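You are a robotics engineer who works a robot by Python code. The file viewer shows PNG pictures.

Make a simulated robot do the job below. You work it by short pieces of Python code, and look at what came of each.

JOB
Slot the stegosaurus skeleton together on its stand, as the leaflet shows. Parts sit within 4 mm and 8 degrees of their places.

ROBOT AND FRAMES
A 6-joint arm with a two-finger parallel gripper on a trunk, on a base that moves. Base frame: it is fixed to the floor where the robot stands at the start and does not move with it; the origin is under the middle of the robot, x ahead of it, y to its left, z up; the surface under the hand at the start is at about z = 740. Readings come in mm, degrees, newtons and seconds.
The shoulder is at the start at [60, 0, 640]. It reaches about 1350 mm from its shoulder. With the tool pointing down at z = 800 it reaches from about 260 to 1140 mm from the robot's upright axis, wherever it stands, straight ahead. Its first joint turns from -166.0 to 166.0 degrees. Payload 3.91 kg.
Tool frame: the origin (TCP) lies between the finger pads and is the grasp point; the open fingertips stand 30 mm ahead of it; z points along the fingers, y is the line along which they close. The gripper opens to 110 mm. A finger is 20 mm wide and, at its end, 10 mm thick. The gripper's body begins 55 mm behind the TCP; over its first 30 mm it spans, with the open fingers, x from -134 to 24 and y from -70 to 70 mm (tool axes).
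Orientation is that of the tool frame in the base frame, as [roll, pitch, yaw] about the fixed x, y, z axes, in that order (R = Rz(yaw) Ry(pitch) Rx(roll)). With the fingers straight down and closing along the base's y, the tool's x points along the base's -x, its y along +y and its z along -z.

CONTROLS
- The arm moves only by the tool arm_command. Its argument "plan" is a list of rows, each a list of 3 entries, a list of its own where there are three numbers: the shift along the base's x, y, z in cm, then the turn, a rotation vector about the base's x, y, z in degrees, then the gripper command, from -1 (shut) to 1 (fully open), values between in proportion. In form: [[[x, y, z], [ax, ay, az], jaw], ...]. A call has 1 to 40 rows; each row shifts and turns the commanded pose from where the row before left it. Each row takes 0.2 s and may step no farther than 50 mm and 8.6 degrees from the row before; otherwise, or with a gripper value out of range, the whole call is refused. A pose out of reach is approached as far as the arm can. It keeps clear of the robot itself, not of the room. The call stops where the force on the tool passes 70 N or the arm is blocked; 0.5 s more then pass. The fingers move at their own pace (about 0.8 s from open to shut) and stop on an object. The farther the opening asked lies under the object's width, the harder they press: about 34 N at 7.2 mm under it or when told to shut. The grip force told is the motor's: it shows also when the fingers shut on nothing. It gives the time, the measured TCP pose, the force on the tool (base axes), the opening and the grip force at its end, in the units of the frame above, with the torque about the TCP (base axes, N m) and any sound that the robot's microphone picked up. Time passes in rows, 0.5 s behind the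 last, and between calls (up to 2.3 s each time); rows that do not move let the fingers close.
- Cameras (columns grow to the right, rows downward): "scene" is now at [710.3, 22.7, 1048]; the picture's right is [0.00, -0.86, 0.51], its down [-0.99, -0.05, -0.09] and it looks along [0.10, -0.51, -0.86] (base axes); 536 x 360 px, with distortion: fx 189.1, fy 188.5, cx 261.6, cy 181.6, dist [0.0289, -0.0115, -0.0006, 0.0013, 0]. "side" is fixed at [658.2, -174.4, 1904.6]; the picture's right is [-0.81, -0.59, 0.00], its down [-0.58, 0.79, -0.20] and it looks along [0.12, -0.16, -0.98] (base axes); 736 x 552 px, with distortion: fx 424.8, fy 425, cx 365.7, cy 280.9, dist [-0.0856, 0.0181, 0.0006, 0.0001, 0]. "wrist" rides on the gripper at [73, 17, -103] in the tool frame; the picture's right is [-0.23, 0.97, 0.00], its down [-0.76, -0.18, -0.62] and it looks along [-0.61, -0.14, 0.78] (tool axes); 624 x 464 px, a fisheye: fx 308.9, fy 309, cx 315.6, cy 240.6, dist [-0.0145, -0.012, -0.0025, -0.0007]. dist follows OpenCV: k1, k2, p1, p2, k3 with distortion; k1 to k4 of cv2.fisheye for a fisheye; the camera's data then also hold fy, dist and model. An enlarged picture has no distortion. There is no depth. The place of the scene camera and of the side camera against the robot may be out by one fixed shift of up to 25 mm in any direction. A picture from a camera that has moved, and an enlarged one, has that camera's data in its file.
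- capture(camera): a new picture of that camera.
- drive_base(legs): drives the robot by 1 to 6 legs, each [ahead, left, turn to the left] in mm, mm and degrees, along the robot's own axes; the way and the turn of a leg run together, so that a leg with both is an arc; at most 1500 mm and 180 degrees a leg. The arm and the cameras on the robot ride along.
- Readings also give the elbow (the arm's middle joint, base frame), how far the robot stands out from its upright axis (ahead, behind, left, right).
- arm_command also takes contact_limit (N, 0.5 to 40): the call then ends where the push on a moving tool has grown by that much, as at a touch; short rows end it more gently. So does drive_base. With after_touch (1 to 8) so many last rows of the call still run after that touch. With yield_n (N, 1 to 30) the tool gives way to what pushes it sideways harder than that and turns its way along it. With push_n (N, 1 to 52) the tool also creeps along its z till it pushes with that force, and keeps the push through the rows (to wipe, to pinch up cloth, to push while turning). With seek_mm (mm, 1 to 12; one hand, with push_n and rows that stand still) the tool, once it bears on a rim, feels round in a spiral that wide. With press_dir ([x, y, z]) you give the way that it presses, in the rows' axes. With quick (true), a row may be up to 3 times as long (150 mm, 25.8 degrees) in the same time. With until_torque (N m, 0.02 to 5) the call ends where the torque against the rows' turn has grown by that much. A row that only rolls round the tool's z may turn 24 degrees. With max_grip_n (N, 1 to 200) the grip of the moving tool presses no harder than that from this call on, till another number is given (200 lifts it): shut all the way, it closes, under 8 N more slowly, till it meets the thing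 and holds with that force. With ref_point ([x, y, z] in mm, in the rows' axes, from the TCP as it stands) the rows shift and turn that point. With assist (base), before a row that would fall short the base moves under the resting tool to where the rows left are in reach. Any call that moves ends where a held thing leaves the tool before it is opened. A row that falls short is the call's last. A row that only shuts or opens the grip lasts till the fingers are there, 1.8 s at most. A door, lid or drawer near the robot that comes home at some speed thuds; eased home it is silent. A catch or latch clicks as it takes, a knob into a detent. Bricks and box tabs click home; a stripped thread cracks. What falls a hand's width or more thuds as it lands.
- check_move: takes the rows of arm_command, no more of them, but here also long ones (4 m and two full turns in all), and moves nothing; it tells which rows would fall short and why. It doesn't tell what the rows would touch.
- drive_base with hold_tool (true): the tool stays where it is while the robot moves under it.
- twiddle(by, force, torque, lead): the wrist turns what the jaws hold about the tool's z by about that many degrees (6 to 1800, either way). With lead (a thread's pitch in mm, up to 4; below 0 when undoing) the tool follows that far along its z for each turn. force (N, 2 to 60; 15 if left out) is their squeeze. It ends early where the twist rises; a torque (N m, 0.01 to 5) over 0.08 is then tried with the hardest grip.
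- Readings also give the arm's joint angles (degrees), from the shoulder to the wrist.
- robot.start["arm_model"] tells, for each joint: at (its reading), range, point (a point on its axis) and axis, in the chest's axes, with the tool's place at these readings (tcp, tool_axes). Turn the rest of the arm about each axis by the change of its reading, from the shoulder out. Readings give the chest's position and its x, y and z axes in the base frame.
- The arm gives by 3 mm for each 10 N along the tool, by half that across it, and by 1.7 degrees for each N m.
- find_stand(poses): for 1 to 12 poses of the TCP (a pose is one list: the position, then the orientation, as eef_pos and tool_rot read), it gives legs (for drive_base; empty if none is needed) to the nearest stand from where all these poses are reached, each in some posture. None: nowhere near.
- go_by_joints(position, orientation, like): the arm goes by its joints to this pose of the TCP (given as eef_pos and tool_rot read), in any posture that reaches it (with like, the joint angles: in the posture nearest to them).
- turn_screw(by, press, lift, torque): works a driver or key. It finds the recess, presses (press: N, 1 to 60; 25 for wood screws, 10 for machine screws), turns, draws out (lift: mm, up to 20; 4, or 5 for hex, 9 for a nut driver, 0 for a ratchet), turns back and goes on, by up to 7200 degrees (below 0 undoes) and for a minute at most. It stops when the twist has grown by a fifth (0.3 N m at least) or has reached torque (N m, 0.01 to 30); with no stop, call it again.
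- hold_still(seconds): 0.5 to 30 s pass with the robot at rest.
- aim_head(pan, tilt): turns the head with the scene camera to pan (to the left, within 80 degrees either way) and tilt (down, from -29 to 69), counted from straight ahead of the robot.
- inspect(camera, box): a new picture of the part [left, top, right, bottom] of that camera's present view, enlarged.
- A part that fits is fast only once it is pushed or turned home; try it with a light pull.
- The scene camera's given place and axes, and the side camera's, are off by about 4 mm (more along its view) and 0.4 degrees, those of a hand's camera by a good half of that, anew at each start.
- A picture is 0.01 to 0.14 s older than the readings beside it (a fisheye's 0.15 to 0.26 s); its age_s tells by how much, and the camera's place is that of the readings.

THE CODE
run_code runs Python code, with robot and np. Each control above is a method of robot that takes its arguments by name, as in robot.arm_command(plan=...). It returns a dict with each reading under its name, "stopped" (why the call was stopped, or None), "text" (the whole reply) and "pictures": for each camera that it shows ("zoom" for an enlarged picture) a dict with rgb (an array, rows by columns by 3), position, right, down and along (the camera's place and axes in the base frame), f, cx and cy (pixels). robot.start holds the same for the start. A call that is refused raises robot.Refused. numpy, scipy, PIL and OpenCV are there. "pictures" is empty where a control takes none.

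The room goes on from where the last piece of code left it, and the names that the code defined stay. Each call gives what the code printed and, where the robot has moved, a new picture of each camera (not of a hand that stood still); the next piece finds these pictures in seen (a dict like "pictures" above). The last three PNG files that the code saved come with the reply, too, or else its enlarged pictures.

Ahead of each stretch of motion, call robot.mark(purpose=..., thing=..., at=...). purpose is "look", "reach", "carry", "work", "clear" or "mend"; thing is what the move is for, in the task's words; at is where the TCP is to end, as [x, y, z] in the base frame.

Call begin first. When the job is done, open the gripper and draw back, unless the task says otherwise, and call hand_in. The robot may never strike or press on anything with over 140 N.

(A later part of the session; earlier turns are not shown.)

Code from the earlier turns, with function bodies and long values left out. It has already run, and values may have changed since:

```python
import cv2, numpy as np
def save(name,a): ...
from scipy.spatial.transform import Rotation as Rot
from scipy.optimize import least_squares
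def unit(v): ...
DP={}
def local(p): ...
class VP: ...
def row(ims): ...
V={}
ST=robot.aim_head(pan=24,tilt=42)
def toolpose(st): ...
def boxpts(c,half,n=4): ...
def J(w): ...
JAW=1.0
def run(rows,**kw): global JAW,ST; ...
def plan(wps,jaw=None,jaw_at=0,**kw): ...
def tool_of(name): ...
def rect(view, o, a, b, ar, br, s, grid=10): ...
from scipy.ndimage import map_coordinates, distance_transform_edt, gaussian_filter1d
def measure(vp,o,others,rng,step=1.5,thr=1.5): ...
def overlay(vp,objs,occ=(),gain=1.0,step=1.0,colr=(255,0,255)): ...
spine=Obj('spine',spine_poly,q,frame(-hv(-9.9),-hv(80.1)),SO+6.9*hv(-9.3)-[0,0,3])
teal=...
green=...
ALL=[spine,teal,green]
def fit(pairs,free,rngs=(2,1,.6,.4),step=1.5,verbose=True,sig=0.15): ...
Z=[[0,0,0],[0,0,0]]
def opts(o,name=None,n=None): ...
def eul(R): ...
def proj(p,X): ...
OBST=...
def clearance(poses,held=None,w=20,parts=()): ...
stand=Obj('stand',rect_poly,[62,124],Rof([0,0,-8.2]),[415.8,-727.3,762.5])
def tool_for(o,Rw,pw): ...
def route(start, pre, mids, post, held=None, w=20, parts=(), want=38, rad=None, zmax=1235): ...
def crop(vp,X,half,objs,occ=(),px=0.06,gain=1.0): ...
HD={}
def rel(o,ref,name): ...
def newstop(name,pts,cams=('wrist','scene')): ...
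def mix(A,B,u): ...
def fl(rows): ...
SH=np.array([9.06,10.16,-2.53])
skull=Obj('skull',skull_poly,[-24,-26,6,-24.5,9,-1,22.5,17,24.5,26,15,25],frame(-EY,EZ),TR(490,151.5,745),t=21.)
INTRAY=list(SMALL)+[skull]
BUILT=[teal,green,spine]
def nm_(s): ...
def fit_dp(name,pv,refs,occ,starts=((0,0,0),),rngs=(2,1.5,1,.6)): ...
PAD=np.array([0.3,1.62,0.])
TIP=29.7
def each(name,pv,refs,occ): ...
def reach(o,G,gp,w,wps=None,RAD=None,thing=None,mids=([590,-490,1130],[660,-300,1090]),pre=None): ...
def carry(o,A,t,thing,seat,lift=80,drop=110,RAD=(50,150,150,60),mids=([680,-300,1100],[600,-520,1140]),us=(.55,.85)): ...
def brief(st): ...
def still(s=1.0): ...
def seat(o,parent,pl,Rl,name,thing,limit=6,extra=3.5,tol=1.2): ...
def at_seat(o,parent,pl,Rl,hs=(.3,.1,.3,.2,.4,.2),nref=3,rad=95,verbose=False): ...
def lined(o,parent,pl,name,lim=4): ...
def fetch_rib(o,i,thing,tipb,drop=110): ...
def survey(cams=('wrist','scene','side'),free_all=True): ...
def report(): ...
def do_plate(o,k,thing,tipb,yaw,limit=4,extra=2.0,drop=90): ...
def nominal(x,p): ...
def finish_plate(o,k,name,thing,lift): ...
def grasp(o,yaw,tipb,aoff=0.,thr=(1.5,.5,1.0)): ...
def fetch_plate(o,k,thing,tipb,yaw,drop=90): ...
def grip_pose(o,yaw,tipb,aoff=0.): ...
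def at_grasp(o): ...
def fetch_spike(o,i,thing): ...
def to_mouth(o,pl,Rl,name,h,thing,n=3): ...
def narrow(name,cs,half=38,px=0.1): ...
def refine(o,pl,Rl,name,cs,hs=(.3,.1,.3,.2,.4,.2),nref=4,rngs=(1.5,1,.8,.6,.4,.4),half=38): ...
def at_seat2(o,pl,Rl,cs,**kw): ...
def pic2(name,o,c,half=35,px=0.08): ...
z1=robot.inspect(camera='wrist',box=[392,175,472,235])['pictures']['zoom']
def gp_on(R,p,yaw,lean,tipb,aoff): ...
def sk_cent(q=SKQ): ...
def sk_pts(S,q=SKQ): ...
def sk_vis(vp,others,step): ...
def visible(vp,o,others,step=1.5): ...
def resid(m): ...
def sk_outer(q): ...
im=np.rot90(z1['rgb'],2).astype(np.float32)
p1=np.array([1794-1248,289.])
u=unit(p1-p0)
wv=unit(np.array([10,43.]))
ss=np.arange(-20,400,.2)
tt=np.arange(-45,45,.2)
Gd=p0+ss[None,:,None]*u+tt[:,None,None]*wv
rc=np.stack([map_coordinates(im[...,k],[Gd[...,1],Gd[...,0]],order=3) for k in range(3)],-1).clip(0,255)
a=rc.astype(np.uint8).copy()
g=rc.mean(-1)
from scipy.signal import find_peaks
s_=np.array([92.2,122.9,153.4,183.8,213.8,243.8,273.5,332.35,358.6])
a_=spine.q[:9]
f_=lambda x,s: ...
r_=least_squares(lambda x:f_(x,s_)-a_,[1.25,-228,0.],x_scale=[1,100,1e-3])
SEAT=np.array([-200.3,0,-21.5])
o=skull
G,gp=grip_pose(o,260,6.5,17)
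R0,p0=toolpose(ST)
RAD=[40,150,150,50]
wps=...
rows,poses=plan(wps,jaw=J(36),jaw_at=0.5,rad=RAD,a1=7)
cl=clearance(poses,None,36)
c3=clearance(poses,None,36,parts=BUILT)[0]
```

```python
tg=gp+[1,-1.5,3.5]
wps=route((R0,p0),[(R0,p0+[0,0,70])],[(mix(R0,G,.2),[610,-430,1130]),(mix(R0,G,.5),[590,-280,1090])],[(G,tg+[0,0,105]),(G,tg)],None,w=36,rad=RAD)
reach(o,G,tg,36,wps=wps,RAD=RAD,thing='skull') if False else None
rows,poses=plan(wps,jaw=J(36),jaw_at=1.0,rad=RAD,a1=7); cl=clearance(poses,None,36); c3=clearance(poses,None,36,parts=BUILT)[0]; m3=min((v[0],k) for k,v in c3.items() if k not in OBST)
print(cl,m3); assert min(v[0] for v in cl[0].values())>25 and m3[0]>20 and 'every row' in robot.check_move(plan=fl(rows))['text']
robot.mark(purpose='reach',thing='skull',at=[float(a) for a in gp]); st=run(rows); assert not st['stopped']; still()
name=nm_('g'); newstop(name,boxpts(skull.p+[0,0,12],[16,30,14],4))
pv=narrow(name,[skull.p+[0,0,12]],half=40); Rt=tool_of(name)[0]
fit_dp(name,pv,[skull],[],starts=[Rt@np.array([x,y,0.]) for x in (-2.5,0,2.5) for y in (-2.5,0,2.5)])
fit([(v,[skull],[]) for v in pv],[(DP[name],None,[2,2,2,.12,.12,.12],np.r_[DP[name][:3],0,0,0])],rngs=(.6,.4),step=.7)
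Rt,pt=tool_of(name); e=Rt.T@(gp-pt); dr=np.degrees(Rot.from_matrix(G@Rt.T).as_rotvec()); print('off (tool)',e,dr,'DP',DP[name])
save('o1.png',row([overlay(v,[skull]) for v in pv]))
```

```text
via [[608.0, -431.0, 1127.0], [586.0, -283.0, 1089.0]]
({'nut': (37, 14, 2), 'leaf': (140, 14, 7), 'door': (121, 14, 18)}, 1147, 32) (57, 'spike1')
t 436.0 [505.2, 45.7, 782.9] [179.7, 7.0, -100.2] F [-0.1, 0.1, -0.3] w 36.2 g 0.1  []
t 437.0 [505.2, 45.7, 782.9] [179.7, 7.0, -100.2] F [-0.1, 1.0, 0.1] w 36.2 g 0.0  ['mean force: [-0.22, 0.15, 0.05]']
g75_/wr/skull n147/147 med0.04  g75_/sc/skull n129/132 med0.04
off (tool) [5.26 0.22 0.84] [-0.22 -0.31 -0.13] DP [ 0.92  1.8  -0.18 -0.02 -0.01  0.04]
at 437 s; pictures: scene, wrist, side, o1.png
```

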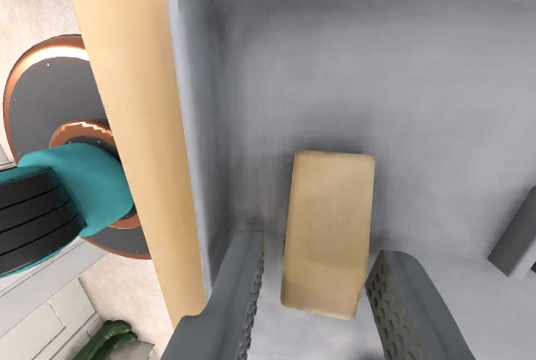

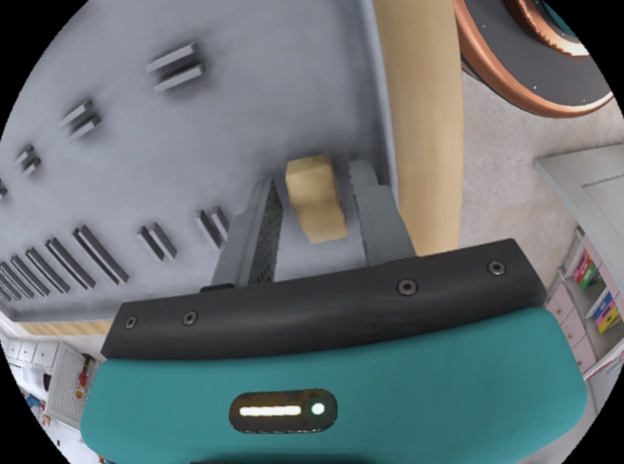

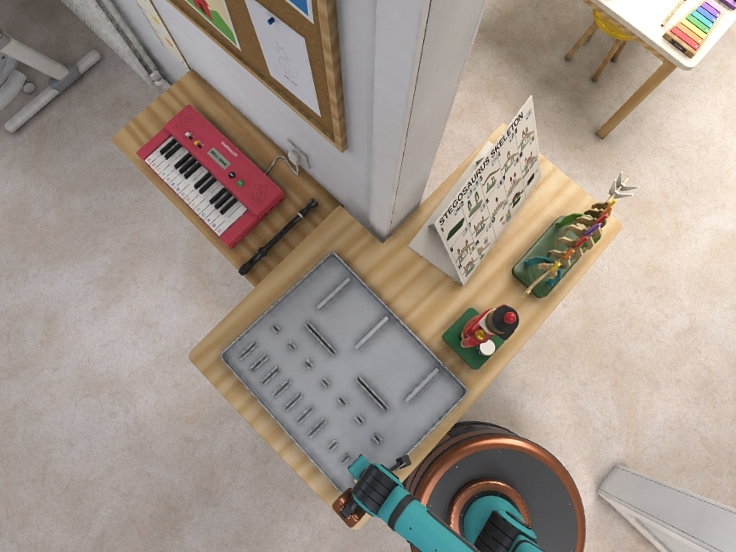

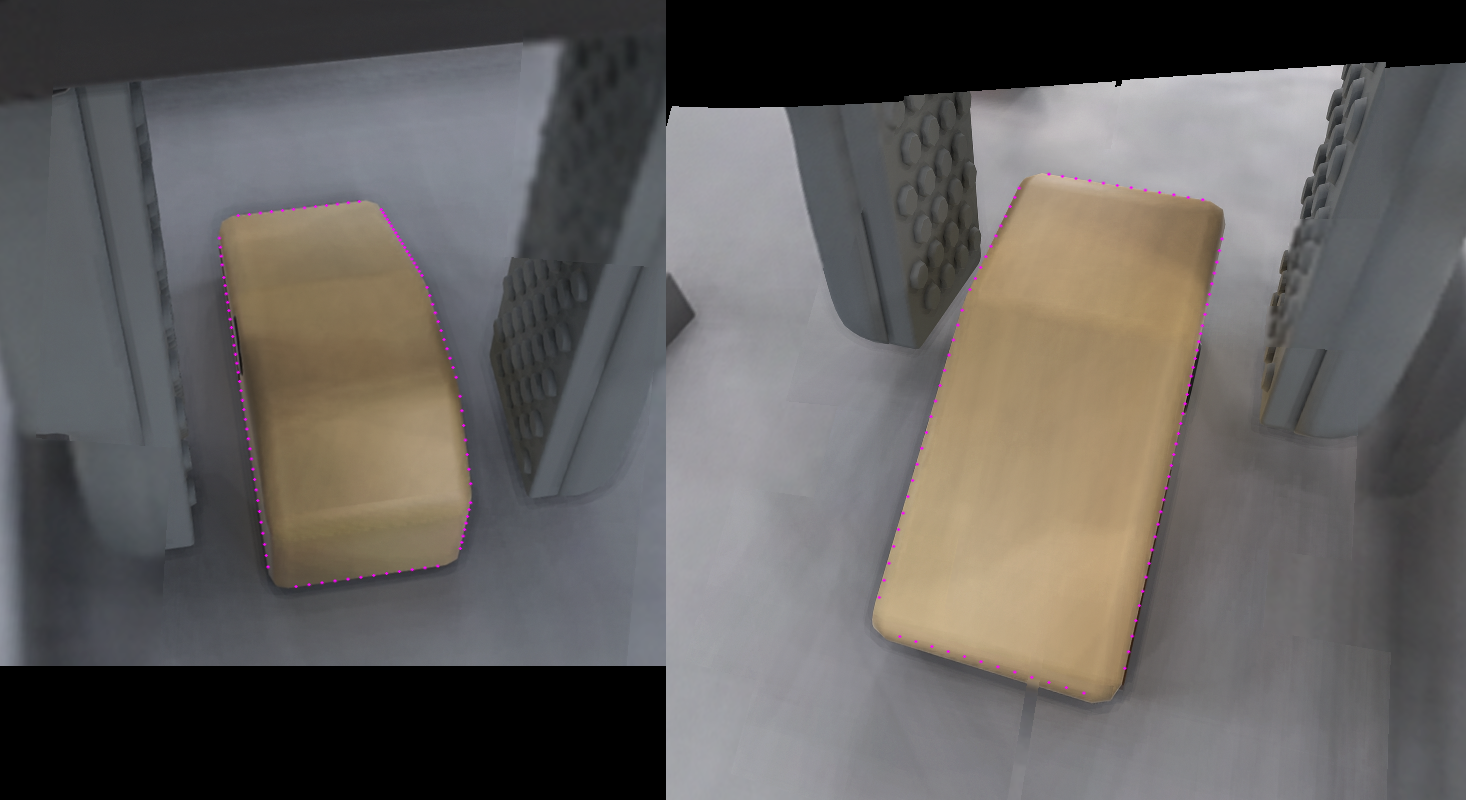

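```python
print(SH,HD[name])
sd=fit([(v,[skull],[]) for v in pv],[(DP[name],None,[2,2,2,.12,.12,.12],np.r_[DP[name][:3],0,0,0]),(HD[name],None,[1,1,1,.1,.1,.1],np.zeros(6))],rngs=(2,1.5,1,.6,.4),step=.7)
print(DP[name],HD[name],sd)
Rt,pt=tool_of(name); e=Rt.T@(gp-pt); dr=np.degrees(Rot.from_matrix(G@Rt.T).as_rotvec()); print('off (tool)',e,dr)
save('o1.png',row([crop(v,skull.p+[0,0,12],(34,34),[skull],px=0.075) for v in pv]))
```

```text
[10.88  9.72  0.06] [0. 0. 0. 0. 0. 0.]
g75_/wr/skull n147/147 med0.02  g75_/sc/skull n132/132 med0.05
[ 0.97  1.79 -0.16 -0.01  0.06  0.02] [ 0.67 -0.09  0.3  -0.02 -0.    0.01] [0.1  0.17 0.26 0.11 0.11 0.08 0.29 0.3  0.33 0.09 0.09 0.08]
off (tool) [5.26 0.27 0.85] [-0.23 -0.37 -0.11]
at 437 s; pictures: o1.png
```

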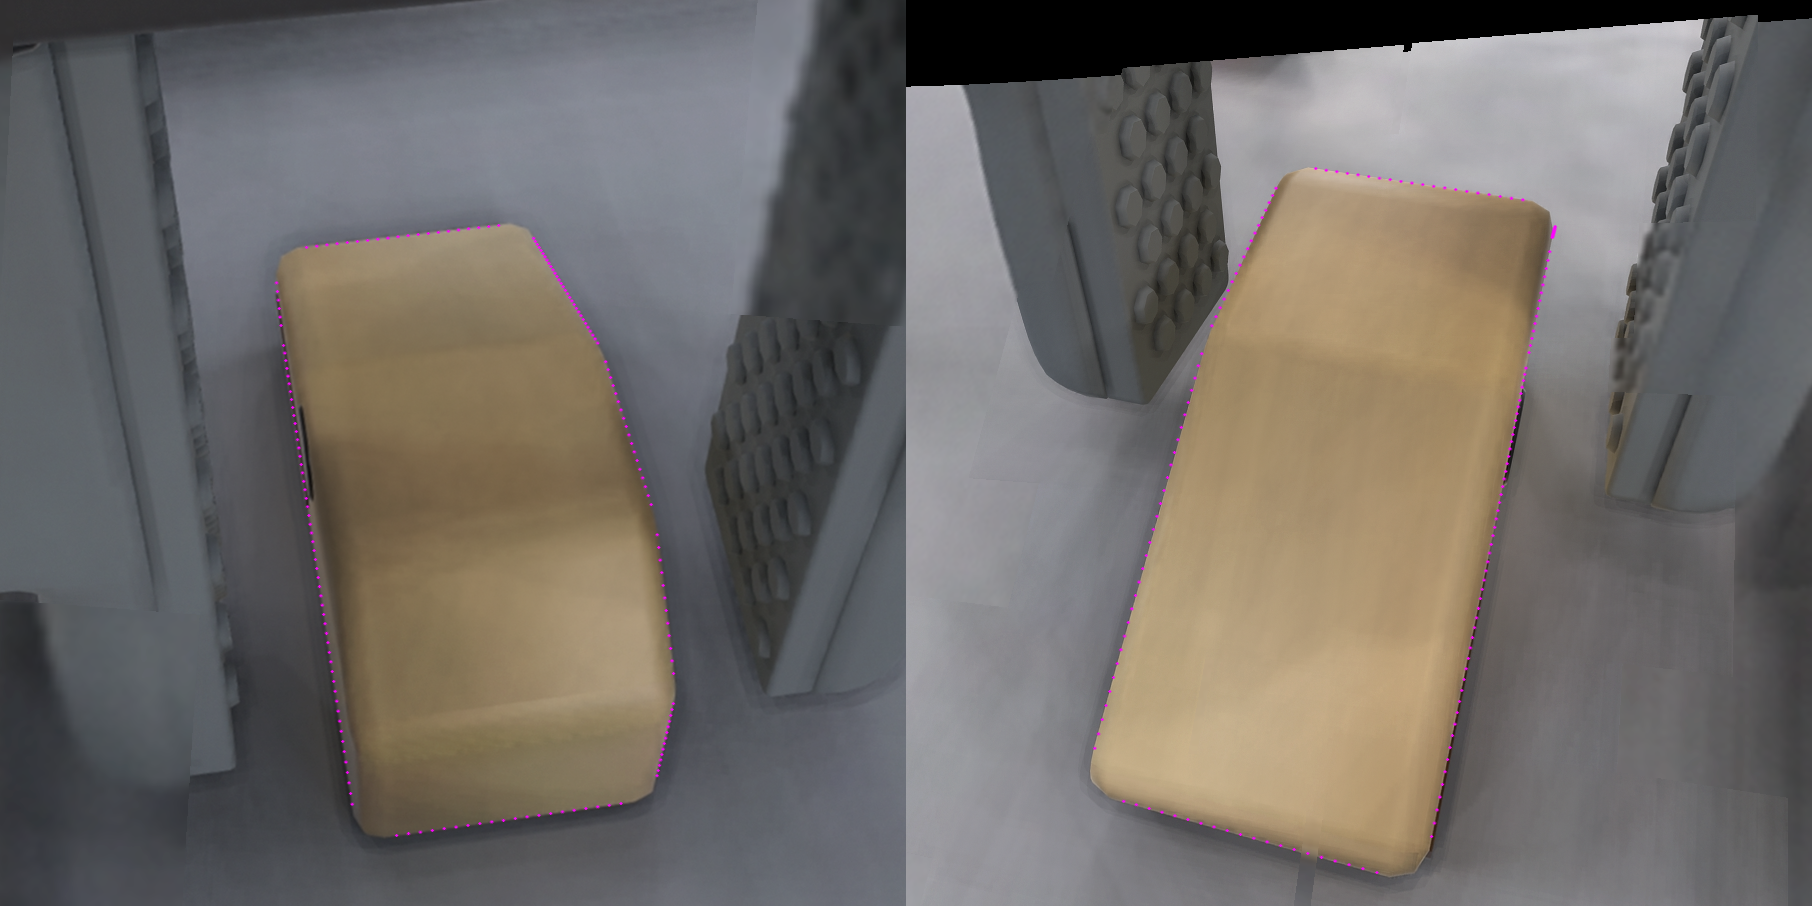

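```python
HD0=HD[name].copy(); gname=name
robot.mark(purpose='reach',thing='skull',at=[float(a) for a in np.array(ST['eef_pos'])+Rt@e])
run([[Rt@e/10,[0,0,0],JAW],Z+[JAW],Z+[-1]])
n2=nm_('h'); Ro,po=skull.pose(); newstop(n2,boxpts(skull.p+[0,0,12],[16,30,14],4)); HD[n2][:]=HD0
A=Rt.T@Ro; t=Rt.T@(po-pt)-e; t[1]=PAD[1]
skull.held=True; skull.parent=None; skull.R,skull.p=A,t; skull.d[:]=0; INTRAY.remove(skull)
pv=narrow(n2,[skull.W([0,0,12],n2)],half=40)
sd=fit([(v,[skull],[]) for v in pv],[(skull.d,None,[1.5,.5,1.5,.5,.7,.5]),(HD[n2],None,[.4,.4,.4,.05,.05,.05],HD0)],rngs=(2,1.5,1,.6,.4),step=.7); skull.bake()
print('in hand',skull.p,eul(skull.R),'tips at',(skull.R.T@(PAD+[0,0,TIP]-skull.p)),HD[n2],sd)
save('o1.png',row([crop(v,skull.W([0,0,12],n2),(34,34),[skull],px=0.075) for v in pv]))
```

```text
t 438.0 [503.8, 41.6, 780.7] [179.7, 7.1, -100.2] F [-1.2, 0.2, 2.3] w 21.3 g 34.1  ['mean force: [-0.27, 0.21, 0.67]']
h76_/wr/skull n88/90 med0.03  h76_/sc/skull n103/104 med0.04
in hand [-15.49   1.59  38.3 ] [-179.52    7.27   -0.05] tips at [16.75  0.01  6.53] [ 0.78 -0.08  0.19 -0.03  0.    0.01] [0.24 0.1  0.29 0.28 0.28 0.15 0.2  0.17 0.32 0.05 0.05 0.05]
at 438 s; pictures: scene, wrist, side, o1.png
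```

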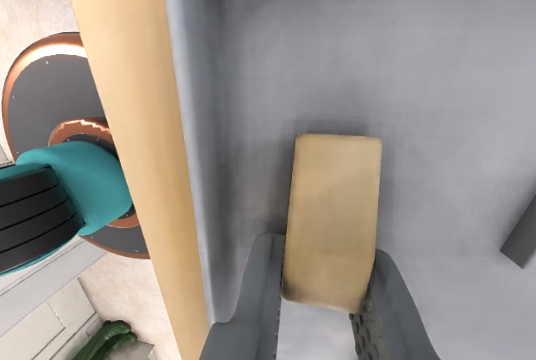

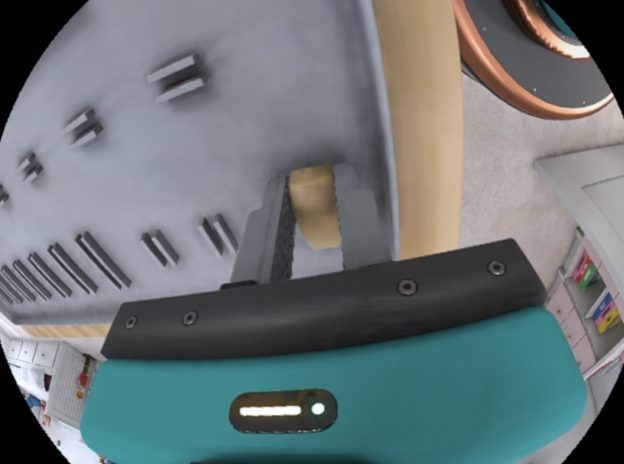

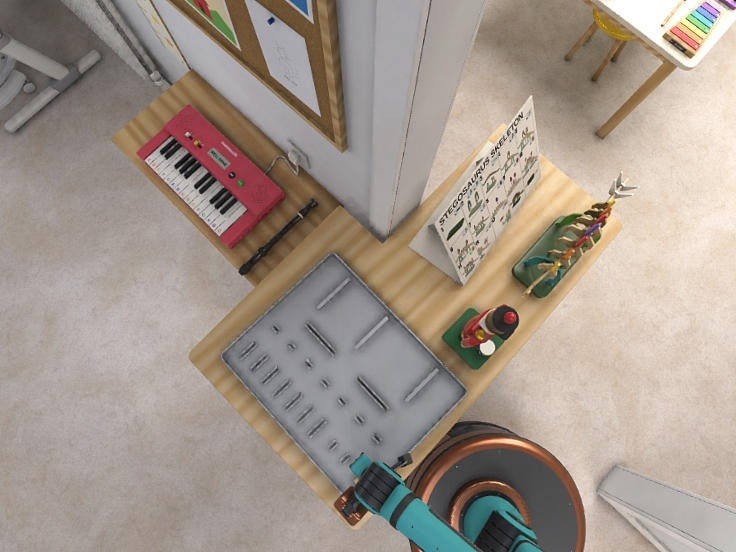

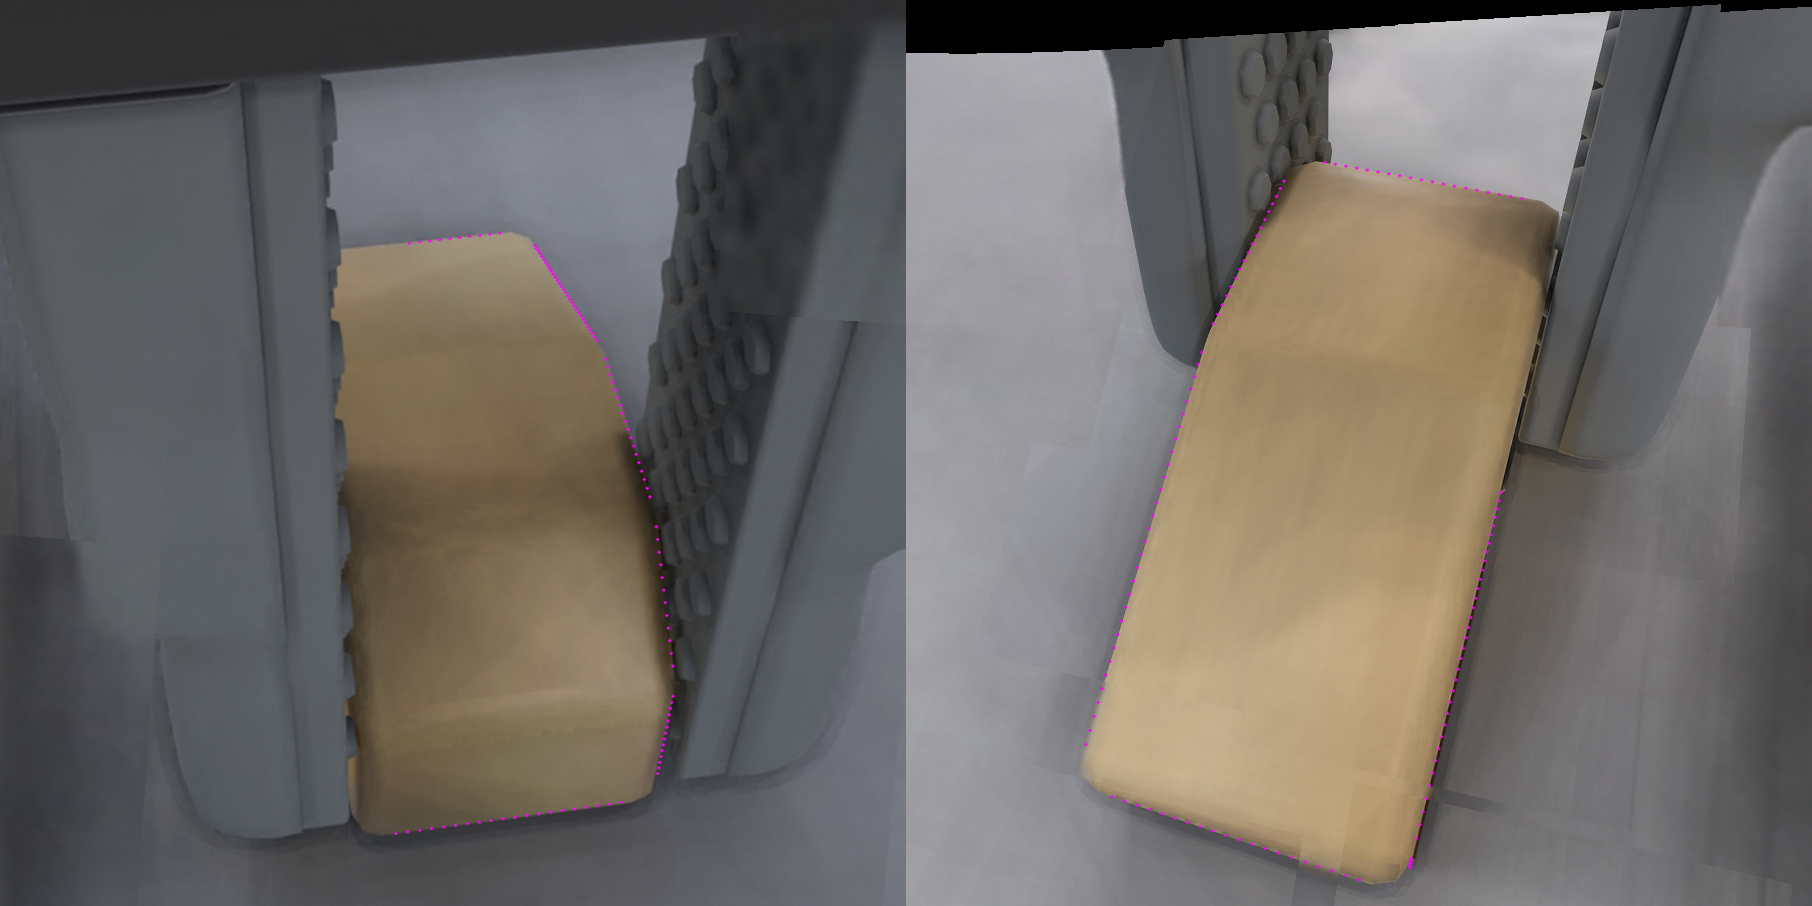

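```python
o=skull; Rl=np.eye(3); H1=36.
As,ts=spine.pose(); A,t=tool_for(o,As,ts+As@(SEAT+[0,0,H1])); print(t,eul(A))
print('seat',{k:v for k,v in clearance([(A,t-[0,0,H1]),(A,t)],None,32,parts=[x for x in BUILT if x is not spine])[0].items() if v[0]<40})
R0,p0=toolpose(ST); cands={}
for key,mids,post,RAD in (('inner',([370,-260,950],[335,-500,985]),[(A,t+[-8,-4,50]),(A,t)],[50,150,110,35]),('outer',([660,-300,1080],[600,-560,1130]),[(A,t+[0,-8,110]),(A,t)],[50,150,150,60])):
    wps=route((R0,p0),[(R0,p0+[0,0,70])],[(mix(R0,A,.5),mids[0]),(mix(R0,A,.9),mids[1])],post,o,w=22,rad=RAD,want=34)
    rows,poses=plan(wps,rad=RAD,a1=7); P=np.array([p for R,p in poses])
    cl=[clearance([ps],o,22,parts=BUILT)[0] for ps in poses]
    print(key,len(rows),'len',np.linalg.norm(np.diff(P,axis=0),axis=1).sum().round(),robot.check_move(plan=fl(rows))['text'])
    print('  nut',[c['nut'][0] for c in cl]); print('  built',[min(v[0] for k,v in c.items() if k not in OBST) for c in cl]); print('  leaf',min(c['leaf'][0] for c in cl),'door',min(c['door'][0] for c in cl))
    cands[key]=(rows,poses)
print(np.array([p for R,p in cands['inner'][1]]).round().tolist())
```

```text
[ 442.45 -566.41  919.58] [179.52   7.04 -98.41]
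seat {'nut': (5, 1, 18), 'red1': (28, 0, 21), 'orange0': (12, 0, 21), 'yellow2': (32, 0, 12)}
via [[290.0, -402.0, 897.0], [307.0, -621.0, 907.0]]
inner 24 len 885.0 every row is in reach
  nut [251, 258, 254, 218, 183, 151, 125, 99, 77, 52, 38, 36, 46, 65, 90, 102, 108, 99, 69, 45, 25, 10, 6, 5]
  built [478, 479, 468, 432, 394, 357, 323, 291, 263, 239, 221, 192, 164, 141, 124, 92, 63, 42, 29, 29, 40, 41, 30, 23]
  leaf 157 door 283
via [[669.0, -291.0, 1080.0], [594.0, -730.0, 1127.0]]
outer 30 len 1164.0 every row is in reach
  nut [251, 258, 258, 227, 192, 159, 130, 110, 91, 75, 70, 71, 56, 52, 55, 65, 56, 52, 42, 42, 55, 83, 86, 51, 28, 21, 19, 9, 5, 5]
  built [478, 480, 475, 454, 431, 411, 395, 383, 375, 371, 367, 356, 336, 316, 296, 275, 250, 231, 214, 195, 160, 124, 102, 89, 69, 56, 45, 41, 30, 23]
  leaf 84 door 82
[[504.0, 42.0, 792.0], [503.0, 40.0, 816.0], [496.0, 25.0, 845.0], [477.0, -15.0, 857.0], [457.0, -56.0, 861.0], [437.0, -97.0, 865.0], [417.0, -138.0, 870.0], [397.0, -179.0, 874.0], [377.0, -221.0, 878.0], [358.0, -262.0, 883.0], [339.0, -303.0, 887.0], [322.0, -346.0, 891.0], [310.0, -390.0, 894.0], [301.0, -435.0, 898.0], [298.0, -480.0, 901.0], [300.0, -526.0, 903.0], [311.0, -570.0, 908.0], [340.0, -599.0, 923.0], [376.0, -593.0, 941.0], [405.0, -582.0, 955.0], [429.0, -572.0, 957.0], [439.0, -568.0, 940.0], [441.0, -567.0, 926.0], [442.0, -566.0, 920.0]]
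at 438 s; pictures: scene, wrist, side
```

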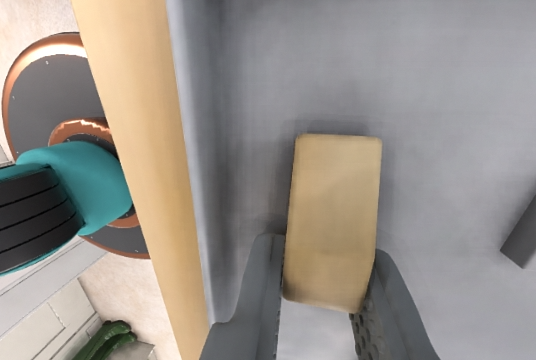

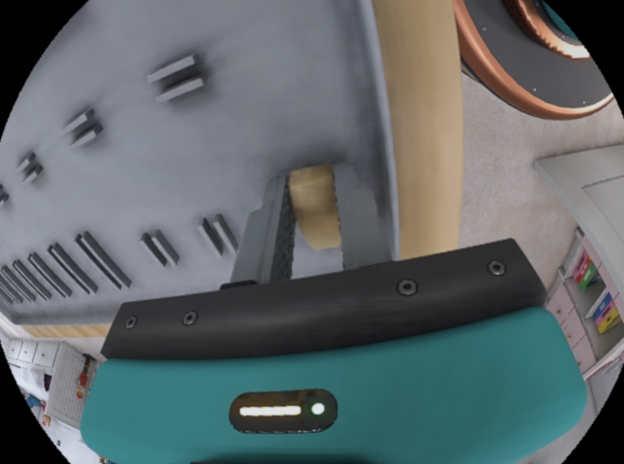

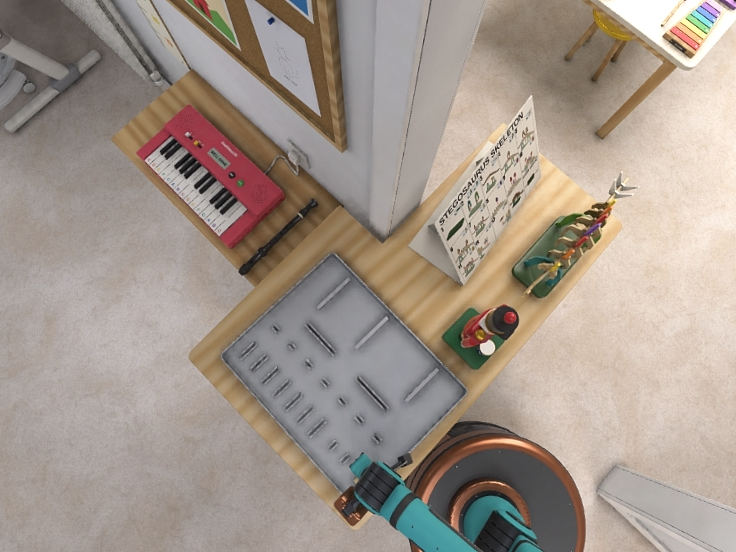

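```python
RAD=[50,150,110,35]
wps=[(R0,p0+[0,0,70]),(mix(R0,A,.5),np.array([285,-360,935.])),(mix(R0,A,.9),np.array([305,-590,968.])),(A,t+[-4,-3,48]),(A,t)]
rows,poses=plan(wps,rad=RAD,a1=7); cl=[clearance([ps],o,22,parts=BUILT)[0] for ps in poses]
nut=[c['nut'][0] for c in cl]; bl=[min(v[0] for k,v in c.items() if k not in OBST) for c in cl]; print(nut,bl)
print(np.array([p for R,p in poses]).round().tolist())
assert min(nut[:-7])>35 and min(nut)>=4 and min(bl)>=20 and 'every row' in robot.check_move(plan=fl(rows))['text']
robot.mark(purpose='carry',thing='skull',at=[float(a) for a in t-[0,0,H1]]); st=run(rows); assert not st['stopped']; still()
```

```text
[251, 258, 257, 224, 191, 162, 138, 117, 95, 73, 57, 50, 52, 63, 80, 99, 103, 95, 68, 42, 23, 9, 6, 5] [478, 479, 471, 439, 404, 371, 341, 314, 290, 271, 256, 231, 208, 184, 160, 139, 114, 79, 49, 42, 42, 41, 30, 23]
[[504.0, 42.0, 792.0], [503.0, 41.0, 815.0], [496.0, 27.0, 845.0], [476.0, -9.0, 861.0], [455.0, -48.0, 869.0], [434.0, -87.0, 878.0], [413.0, -126.0, 886.0], [392.0, -164.0, 894.0], [370.0, -203.0, 902.0], [349.0, -242.0, 910.0], [330.0, -282.0, 918.0], [315.0, -323.0, 926.0], [303.0, -366.0, 934.0], [296.0, -410.0, 941.0], [294.0, -454.0, 948.0], [297.0, -498.0, 955.0], [308.0, -541.0, 961.0], [336.0, -575.0, 966.0], [375.0, -579.0, 968.0], [408.0, -574.0, 968.0], [432.0, -570.0, 957.0], [440.0, -568.0, 939.0], [442.0, -567.0, 926.0], [442.0, -566.0, 920.0]]
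t 443.6 [441.6, -567.1, 918.7] [179.8, 7.0, -98.6] F [-0.3, 0.3, -0.4] w 21.3 g 34.5  []
t 444.6 [441.5, -567.2, 918.8] [179.8, 7.0, -98.6] F [0.3, -0.3, 0.3] w 21.3 g 34.4  ['mean force: [-0.12, 0.21, 0.03]']
at 445 s; pictures: scene, wrist, side
```

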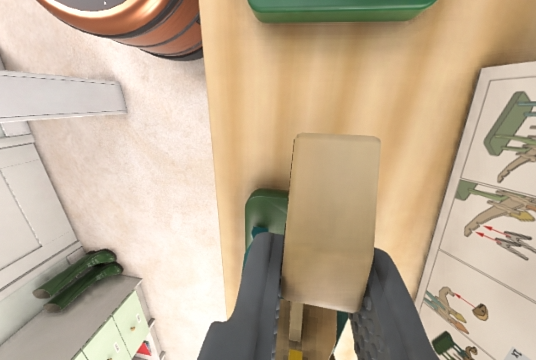

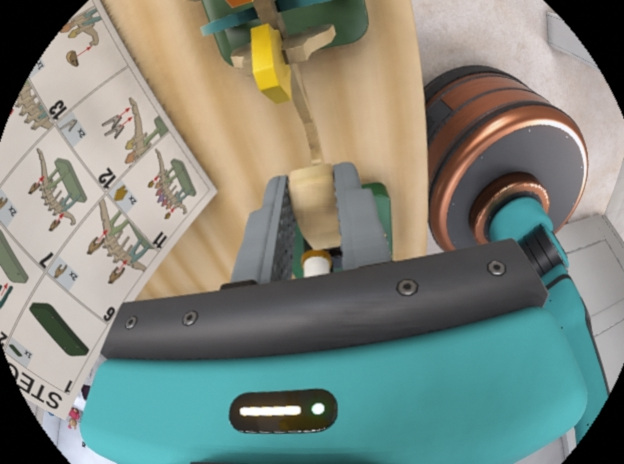

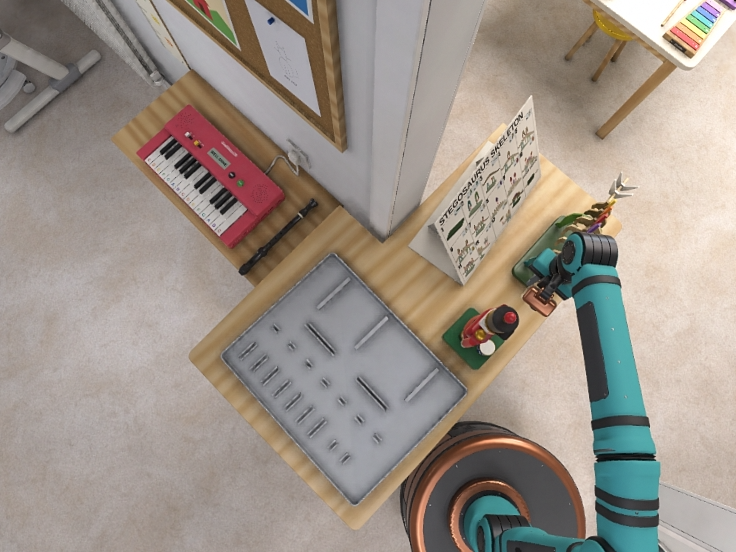

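```python
print(type(stand),[k for k in stand.__dict__] if hasattr(stand,'__dict__') else '', [x.name for x in ALL] if isinstance(ALL,list) else '')
rib2=[x for x in BUILT if x.name=='rib2'][0]; yel=[x for x in BUILT if x.name=='yellow2'][0]; rib0=[x for x in BUILT if x.name=='rib0'][0]
def at_neck(prev=None):
    name=nm_('s'); P=np.concatenate([opts(x) for x in BUILT]); P=P[np.linalg.norm(P-spine.W([-160,0,-20]),axis=1)<140]
    R1,p1=toolpose(ST); A1,t1=skull.rel(); sp=p1+(boxpts([0,0,12],[30,14,14],4)@A1.T+t1)@R1.T
    newstop(name,np.r_[sp,P]); HD[name][:]=HD0
    if prev: DP[name][:3]=DP[prev][:3]
    return name
name=at_neck(); 
def neck_views(name):
    w=V[name]['wrist']; s=V[name]['scene']
    return [VP(w,skull.W([10,0,5],name),(30,34),0.08),VP(w,spine.W([-145,0,-5]),(28,32),0.1),VP(w,rib2.W([0,0,15]),(52,50),0.1),VP(s,skull.W([0,0,12],name),(34,40),0.08),VP(s,spine.W([-125,0,0]),(60,45),0.12)]
pv=neck_views(name)
fit([(v,[skull],BUILT) for v in (pv[0],pv[3])],[(skull.d,None,(.3,.1,.3,.2,.4,.2)),(HD[name],None,[.3,.3,.3,.05,.05,.05],HD0)],rngs=(1,.6,.4),step=.7); print(skull.d); skull.bake()
refs=[spine,rib2,yel,teal,rib0]; occ=[b for b in BUILT if b not in refs]; Rt=tool_of(name)[0]
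fit_dp(name,pv,refs,occ+[skull],starts=[Rt@np.array([x,y,0.]) for x in (-2,0,2) for y in (-2,0,2)]); print(DP[name])
R,p=rel(skull,spine,name); print(p-SEAT,eul(R))
ims=[overlay(v,[skull]+BUILT) for v in pv]; save('o1.png',row(ims[:3])); save('o2.png',row(ims[3:]))
```

```text
<class 'Obj'> ['name', 'fn', 'q', 'R', 'p', 't', 'zmin', 'held', 'd', 'parent', 'hole'] ['spine', 'teal', 'green']
s77_/wr/skull n89/90 med0.04  s77_/sc/skull n109/109 med0.03
[ 0.05  0.04  0.04 -0.03  0.09  0.04]
[ 0.68  0.73 -0.33 -0.23  0.13 -0.05]
[-0.38  1.45 34.15] [ 0.14 -0.06 -0.06]
at 445 s; pictures: o2.png
```

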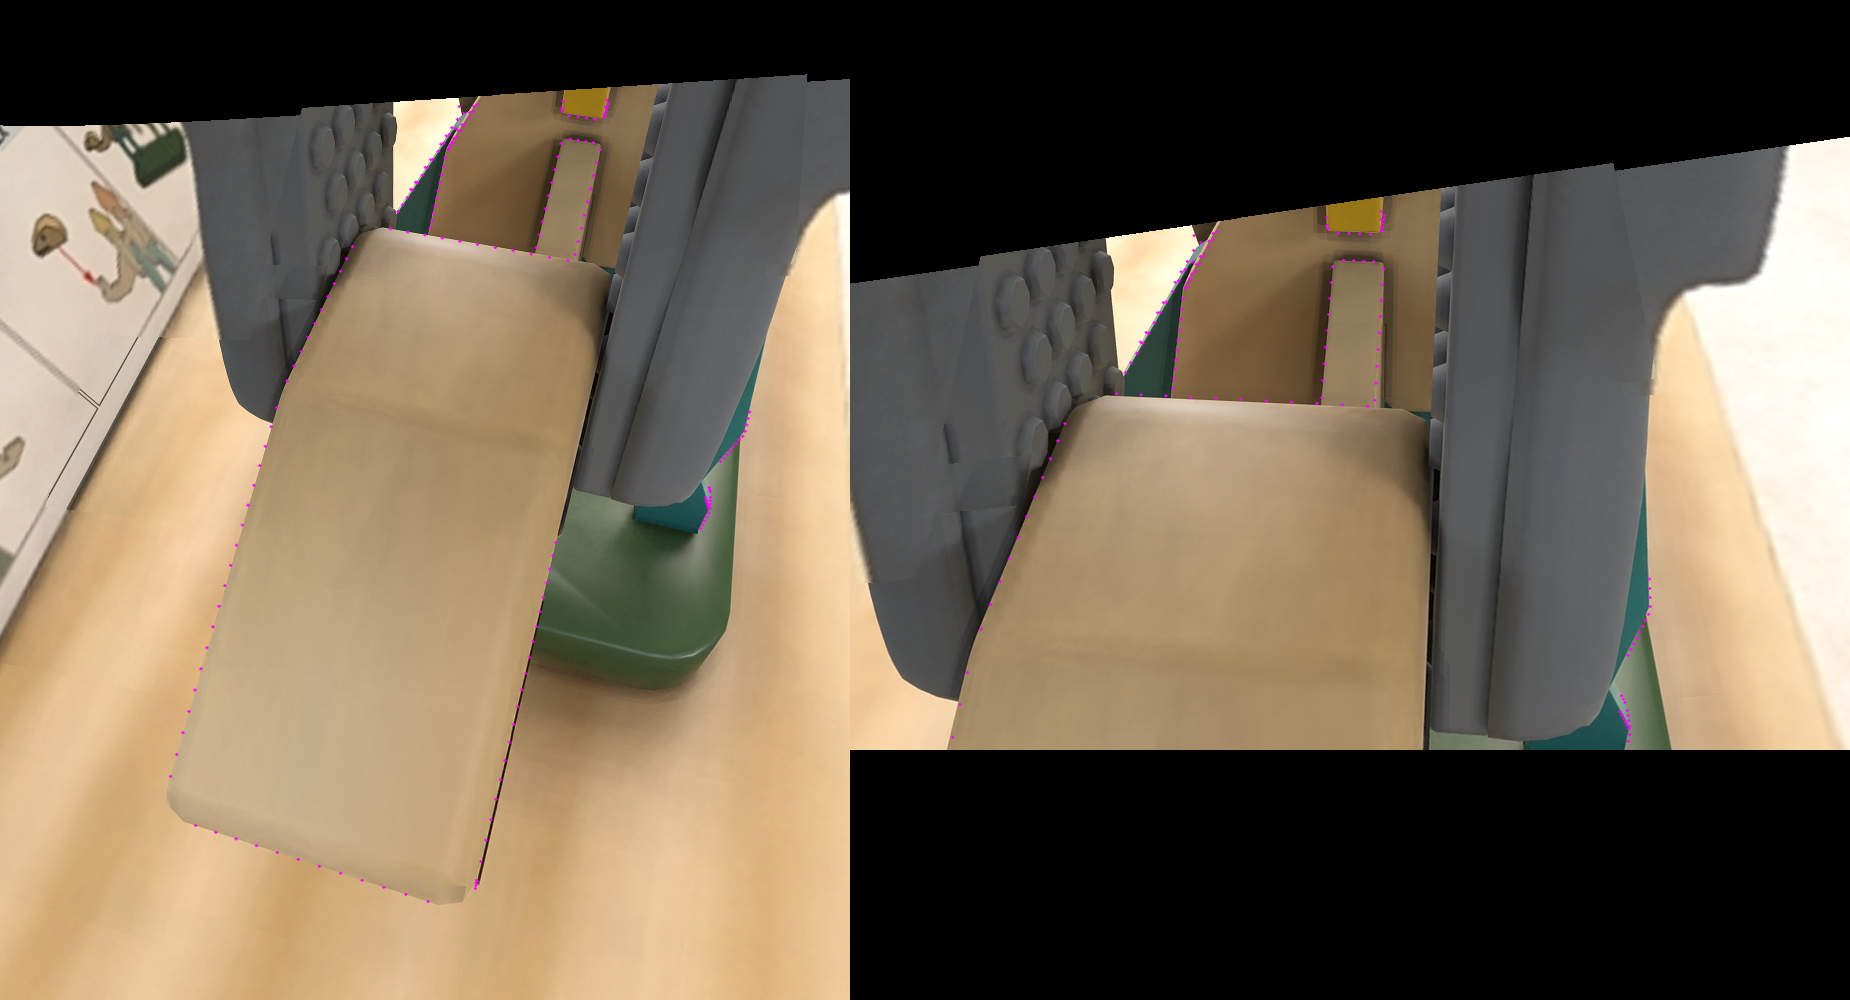

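```python
def neck_fit(name,pv,rngs=(.8,.6,.4,.4),hs=(.3,.1,.3,.2,.4,.2)):
    others=refs[1:]
    sd=fit([(v,refs+[skull],occ) for v in pv],[(DP[name],None,[2,2,2,.15,.15,.15],np.r_[DP[name][:3],0,0,0]),(skull.d,None,hs),(HD[name],None,[.3,.3,.3,.05,.05,.05],HD0),(spine.d,None,[.05,.05,.05,.15,.05,.04])]+[(x.d,None,[.08,.08,.08,.15,.1,.1] if x in (teal,green) else [.15,.15,.1,.6,.6,.6]) for x in others],rngs=rngs,step=.8,verbose=False)
    for x in refs+[skull]: x.bake()
    q=[]
    for v in pv:
        ms=[m for x in refs+[skull] for m in [measure(v,x,refs+[skull]+occ,0.4)] if m is not None and len(m['S'])]
        if ms: q.append('%s %d/%d %.2f'%(v.view.cam,sum(len(m['S']) for m in ms),sum(m['tot'] for m in ms),np.median(np.abs(np.concatenate([resid(m) for m in ms])))))
    R,p=rel(skull,spine,name); print(q); print('off seat (spine axes)',p-SEAT,'socket',p+R@[9.9,0,0]-[-190.4,0,-21.5],eul(R),'DP',DP[name],'sd',sd[:3],sd[6:9],'in hand',skull.p,eul(skull.R))
neck_fit(name,pv)
save('o1.png',np.hstack([crop(V[name]['wrist'],spine.W([-178,0,-10]),(22,30),[skull]+BUILT,px=0.06,gain=1.2),crop(V[name]['wrist'],spine.W([-125,0,5]),(55,50),[skull]+BUILT,px=0.1,gain=1.2)]))
```

```text
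['wrist 82/86 0.06', 'wrist 186/193 0.05', 'wrist 433/448 0.05', 'scene 121/122 0.04', 'scene 89/90 0.04']
off seat (spine axes) [-0.42  1.54 34.7 ] socket [-0.42  1.53 34.63] [-0.02  0.39 -0.03] DP [ 0.7   0.36  0.39  0.13  0.12 -0.04] sd [0.15 0.15 0.2 ] [0.11 0.05 0.12] in hand [-15.6    1.53  38.47] [-179.62    7.06   -0.11]
at 445 s; pictures: o1.png
```

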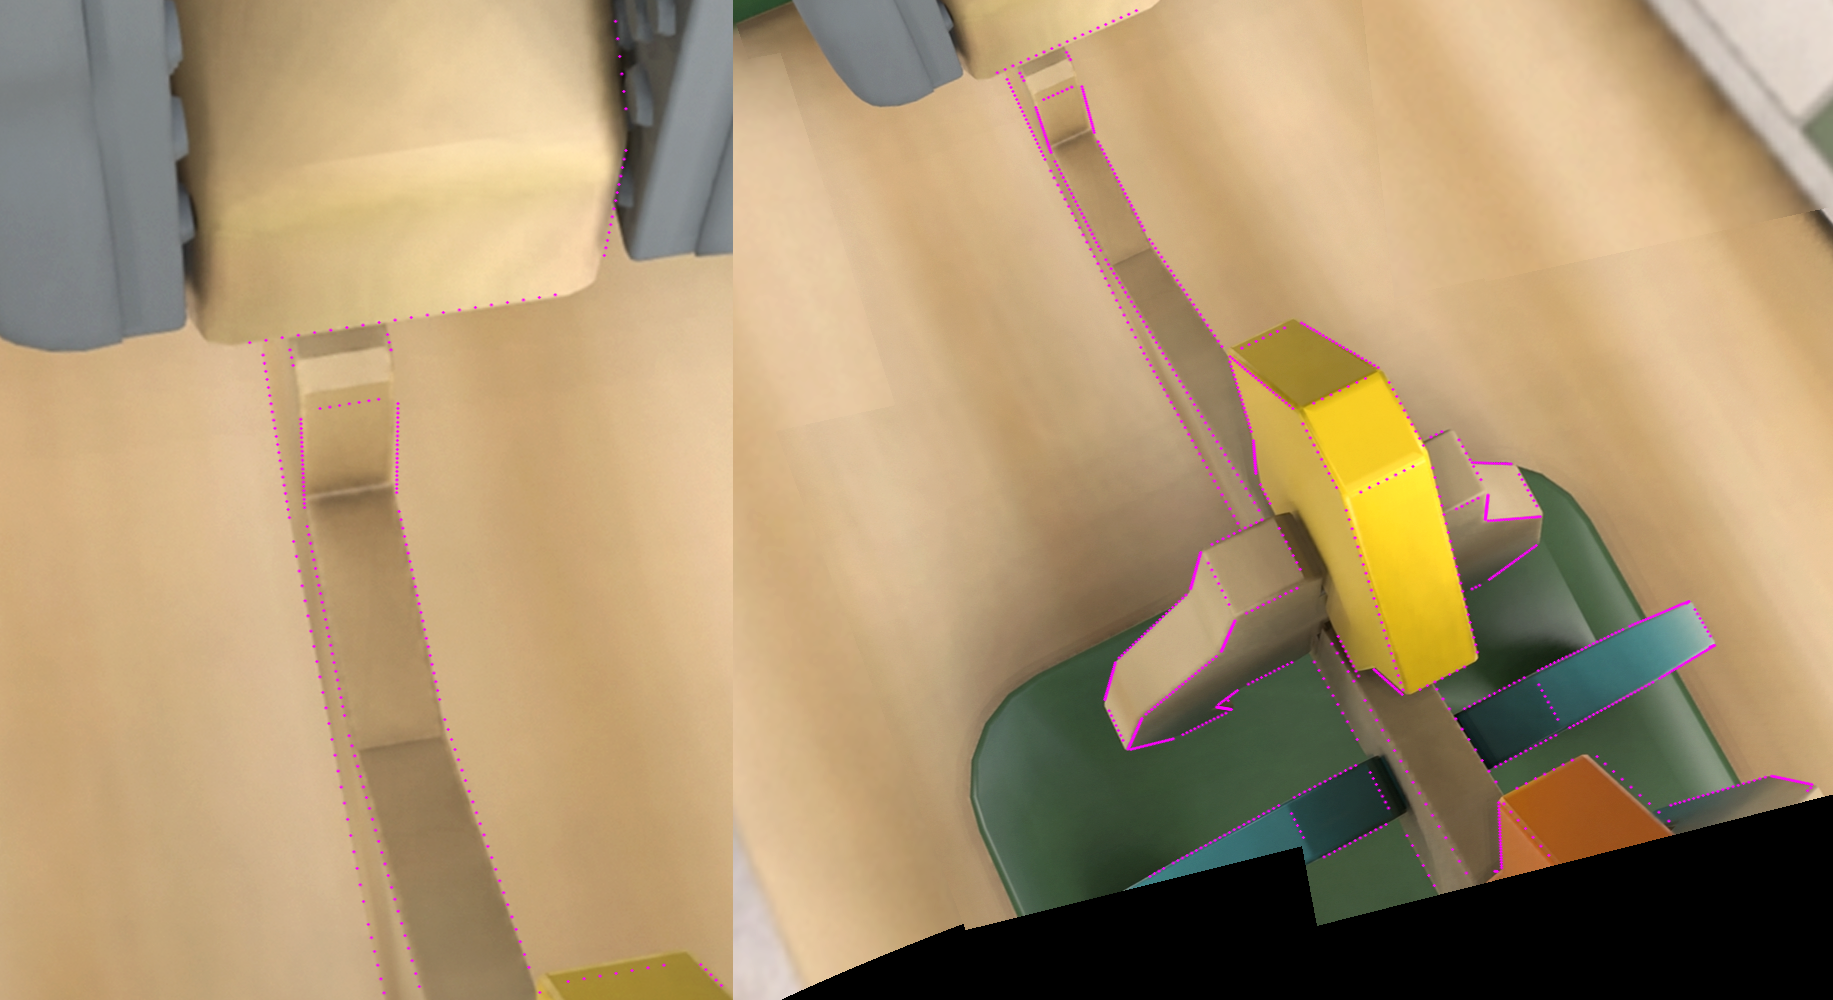

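```python
print(spine.q)
cand=[]
for n in V:
    if n[0] not in 'sv' or n in ('s0','s1'): continue
    for cam in V[n]:
        v=V[n][cam]
        try: R,P=v.pose()
        except Exception as e: continue
        c=spine.W([-190,0,-14]); loc=(np.array([c])-P)@R
        if loc[0,2]<=0: continue
        best=0
        for t in [v.base]+v.tiles:
            uv=proj(local(t),loc)[0]; H,W=t['rgb'].shape[:2]
            if 0<uv[0]<W and 0<uv[1]<H: best=max(best,t['f'])
        if best: cand.append((round(float(best/np.linalg.norm(loc)),2),n,cam,((P-c)@spine.pose()[0]).round().tolist()))
cand.sort(reverse=True)
for x in cand[:25]: print(x)
```

```text
[-114.76  -76.64  -38.51   -0.4    37.69   75.76  113.82  189.96  224.08    2.45   18.38   29.35   35.29   33.17   24.05    9.89  -16.37  -20.49  -95.81
   56.67   -2.34   15.2  -203.93  -21.45 -196.94 -183.88   -6.9  -168.59  151.89    1.72  255.05  -13.59  -19.4   225.08  -31.33  158.87  -25.04   -0.22
   11.49  -50.62    2.54 -162.27  -37.23 -191.24  -30.22]
(11.27, 's77_', 'scene', [-45.0, -8.0, 89.0])
(10.45, 's55_', 'scene', [18.0, -10.0, 108.0])
(10.04, 's26_', 'scene', [44.0, 57.0, 86.0])
(8.94, 's54_', 'scene', [19.0, -9.0, 126.0])
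(8.59, 's77_', 'wrist', [96.0, -15.0, 160.0])
(8.29, 's25_', 'scene', [46.0, 57.0, 114.0])
(7.28, 's55_', 'wrist', [150.0, -17.0, 193.0])
(6.88, 's54_', 'wrist', [151.0, -16.0, 211.0])
(6.68, 's26_', 'wrist', [57.0, -73.0, 172.0])
(6.33, 's25_', 'wrist', [59.0, -72.0, 202.0])
(6.06, 's18_', 'wrist', [97.0, -72.0, 187.0])
(5.84, 's46_', 'wrist', [187.0, -19.0, 235.0])
(3.74, 's43_', 'scene', [265.0, 28.0, 146.0])
(3.55, 'v31_', 'scene', [274.0, 58.0, 155.0])
(3.32, 's50_', 'scene', [301.0, 28.0, 156.0])
(2.95, 'v60_', 'scene', [341.0, 30.0, 182.0])
(2.18, 'v74_', 'side', [-418.0, 169.0, 1051.0])
(2.13, 'v67_', 'side', [-418.0, 169.0, 1051.0])
(2.13, 'v60_', 'side', [-418.0, 169.0, 1051.0])
(2.13, 'v31_', 'side', [-418.0, 169.0, 1051.0])
(2.12, 'v73_', 'side', [-418.0, 169.0, 1051.0])
(1.33, 's18_', 'scene', [83.0, 57.0, 100.0])
(1.24, 's17_', 'wrist', [94.0, -75.0, 217.0])
(1.24, 's10_', 'wrist', [135.0, -71.0, 196.0])
(1.15, 's9_', 'wrist', [135.0, -69.0, 222.0])
at 445 s; pictures: none, as the robot has not moved
```

```python
NV=[('s26_','scene'),('s26_','wrist'),('s25_','scene'),('s25_','wrist'),('s55_','scene'),('s54_','scene')]
ims=[crop(V[n][cam],spine.W([-186,0,-20]),(25,25),[spine],px=0.08,gain=1.1) for n,cam in NV]
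save('o1.png',np.vstack([np.hstack(ims[i:i+3]) for i in (0,3)]))
```

```text
at 445 s; pictures: o1.png
```

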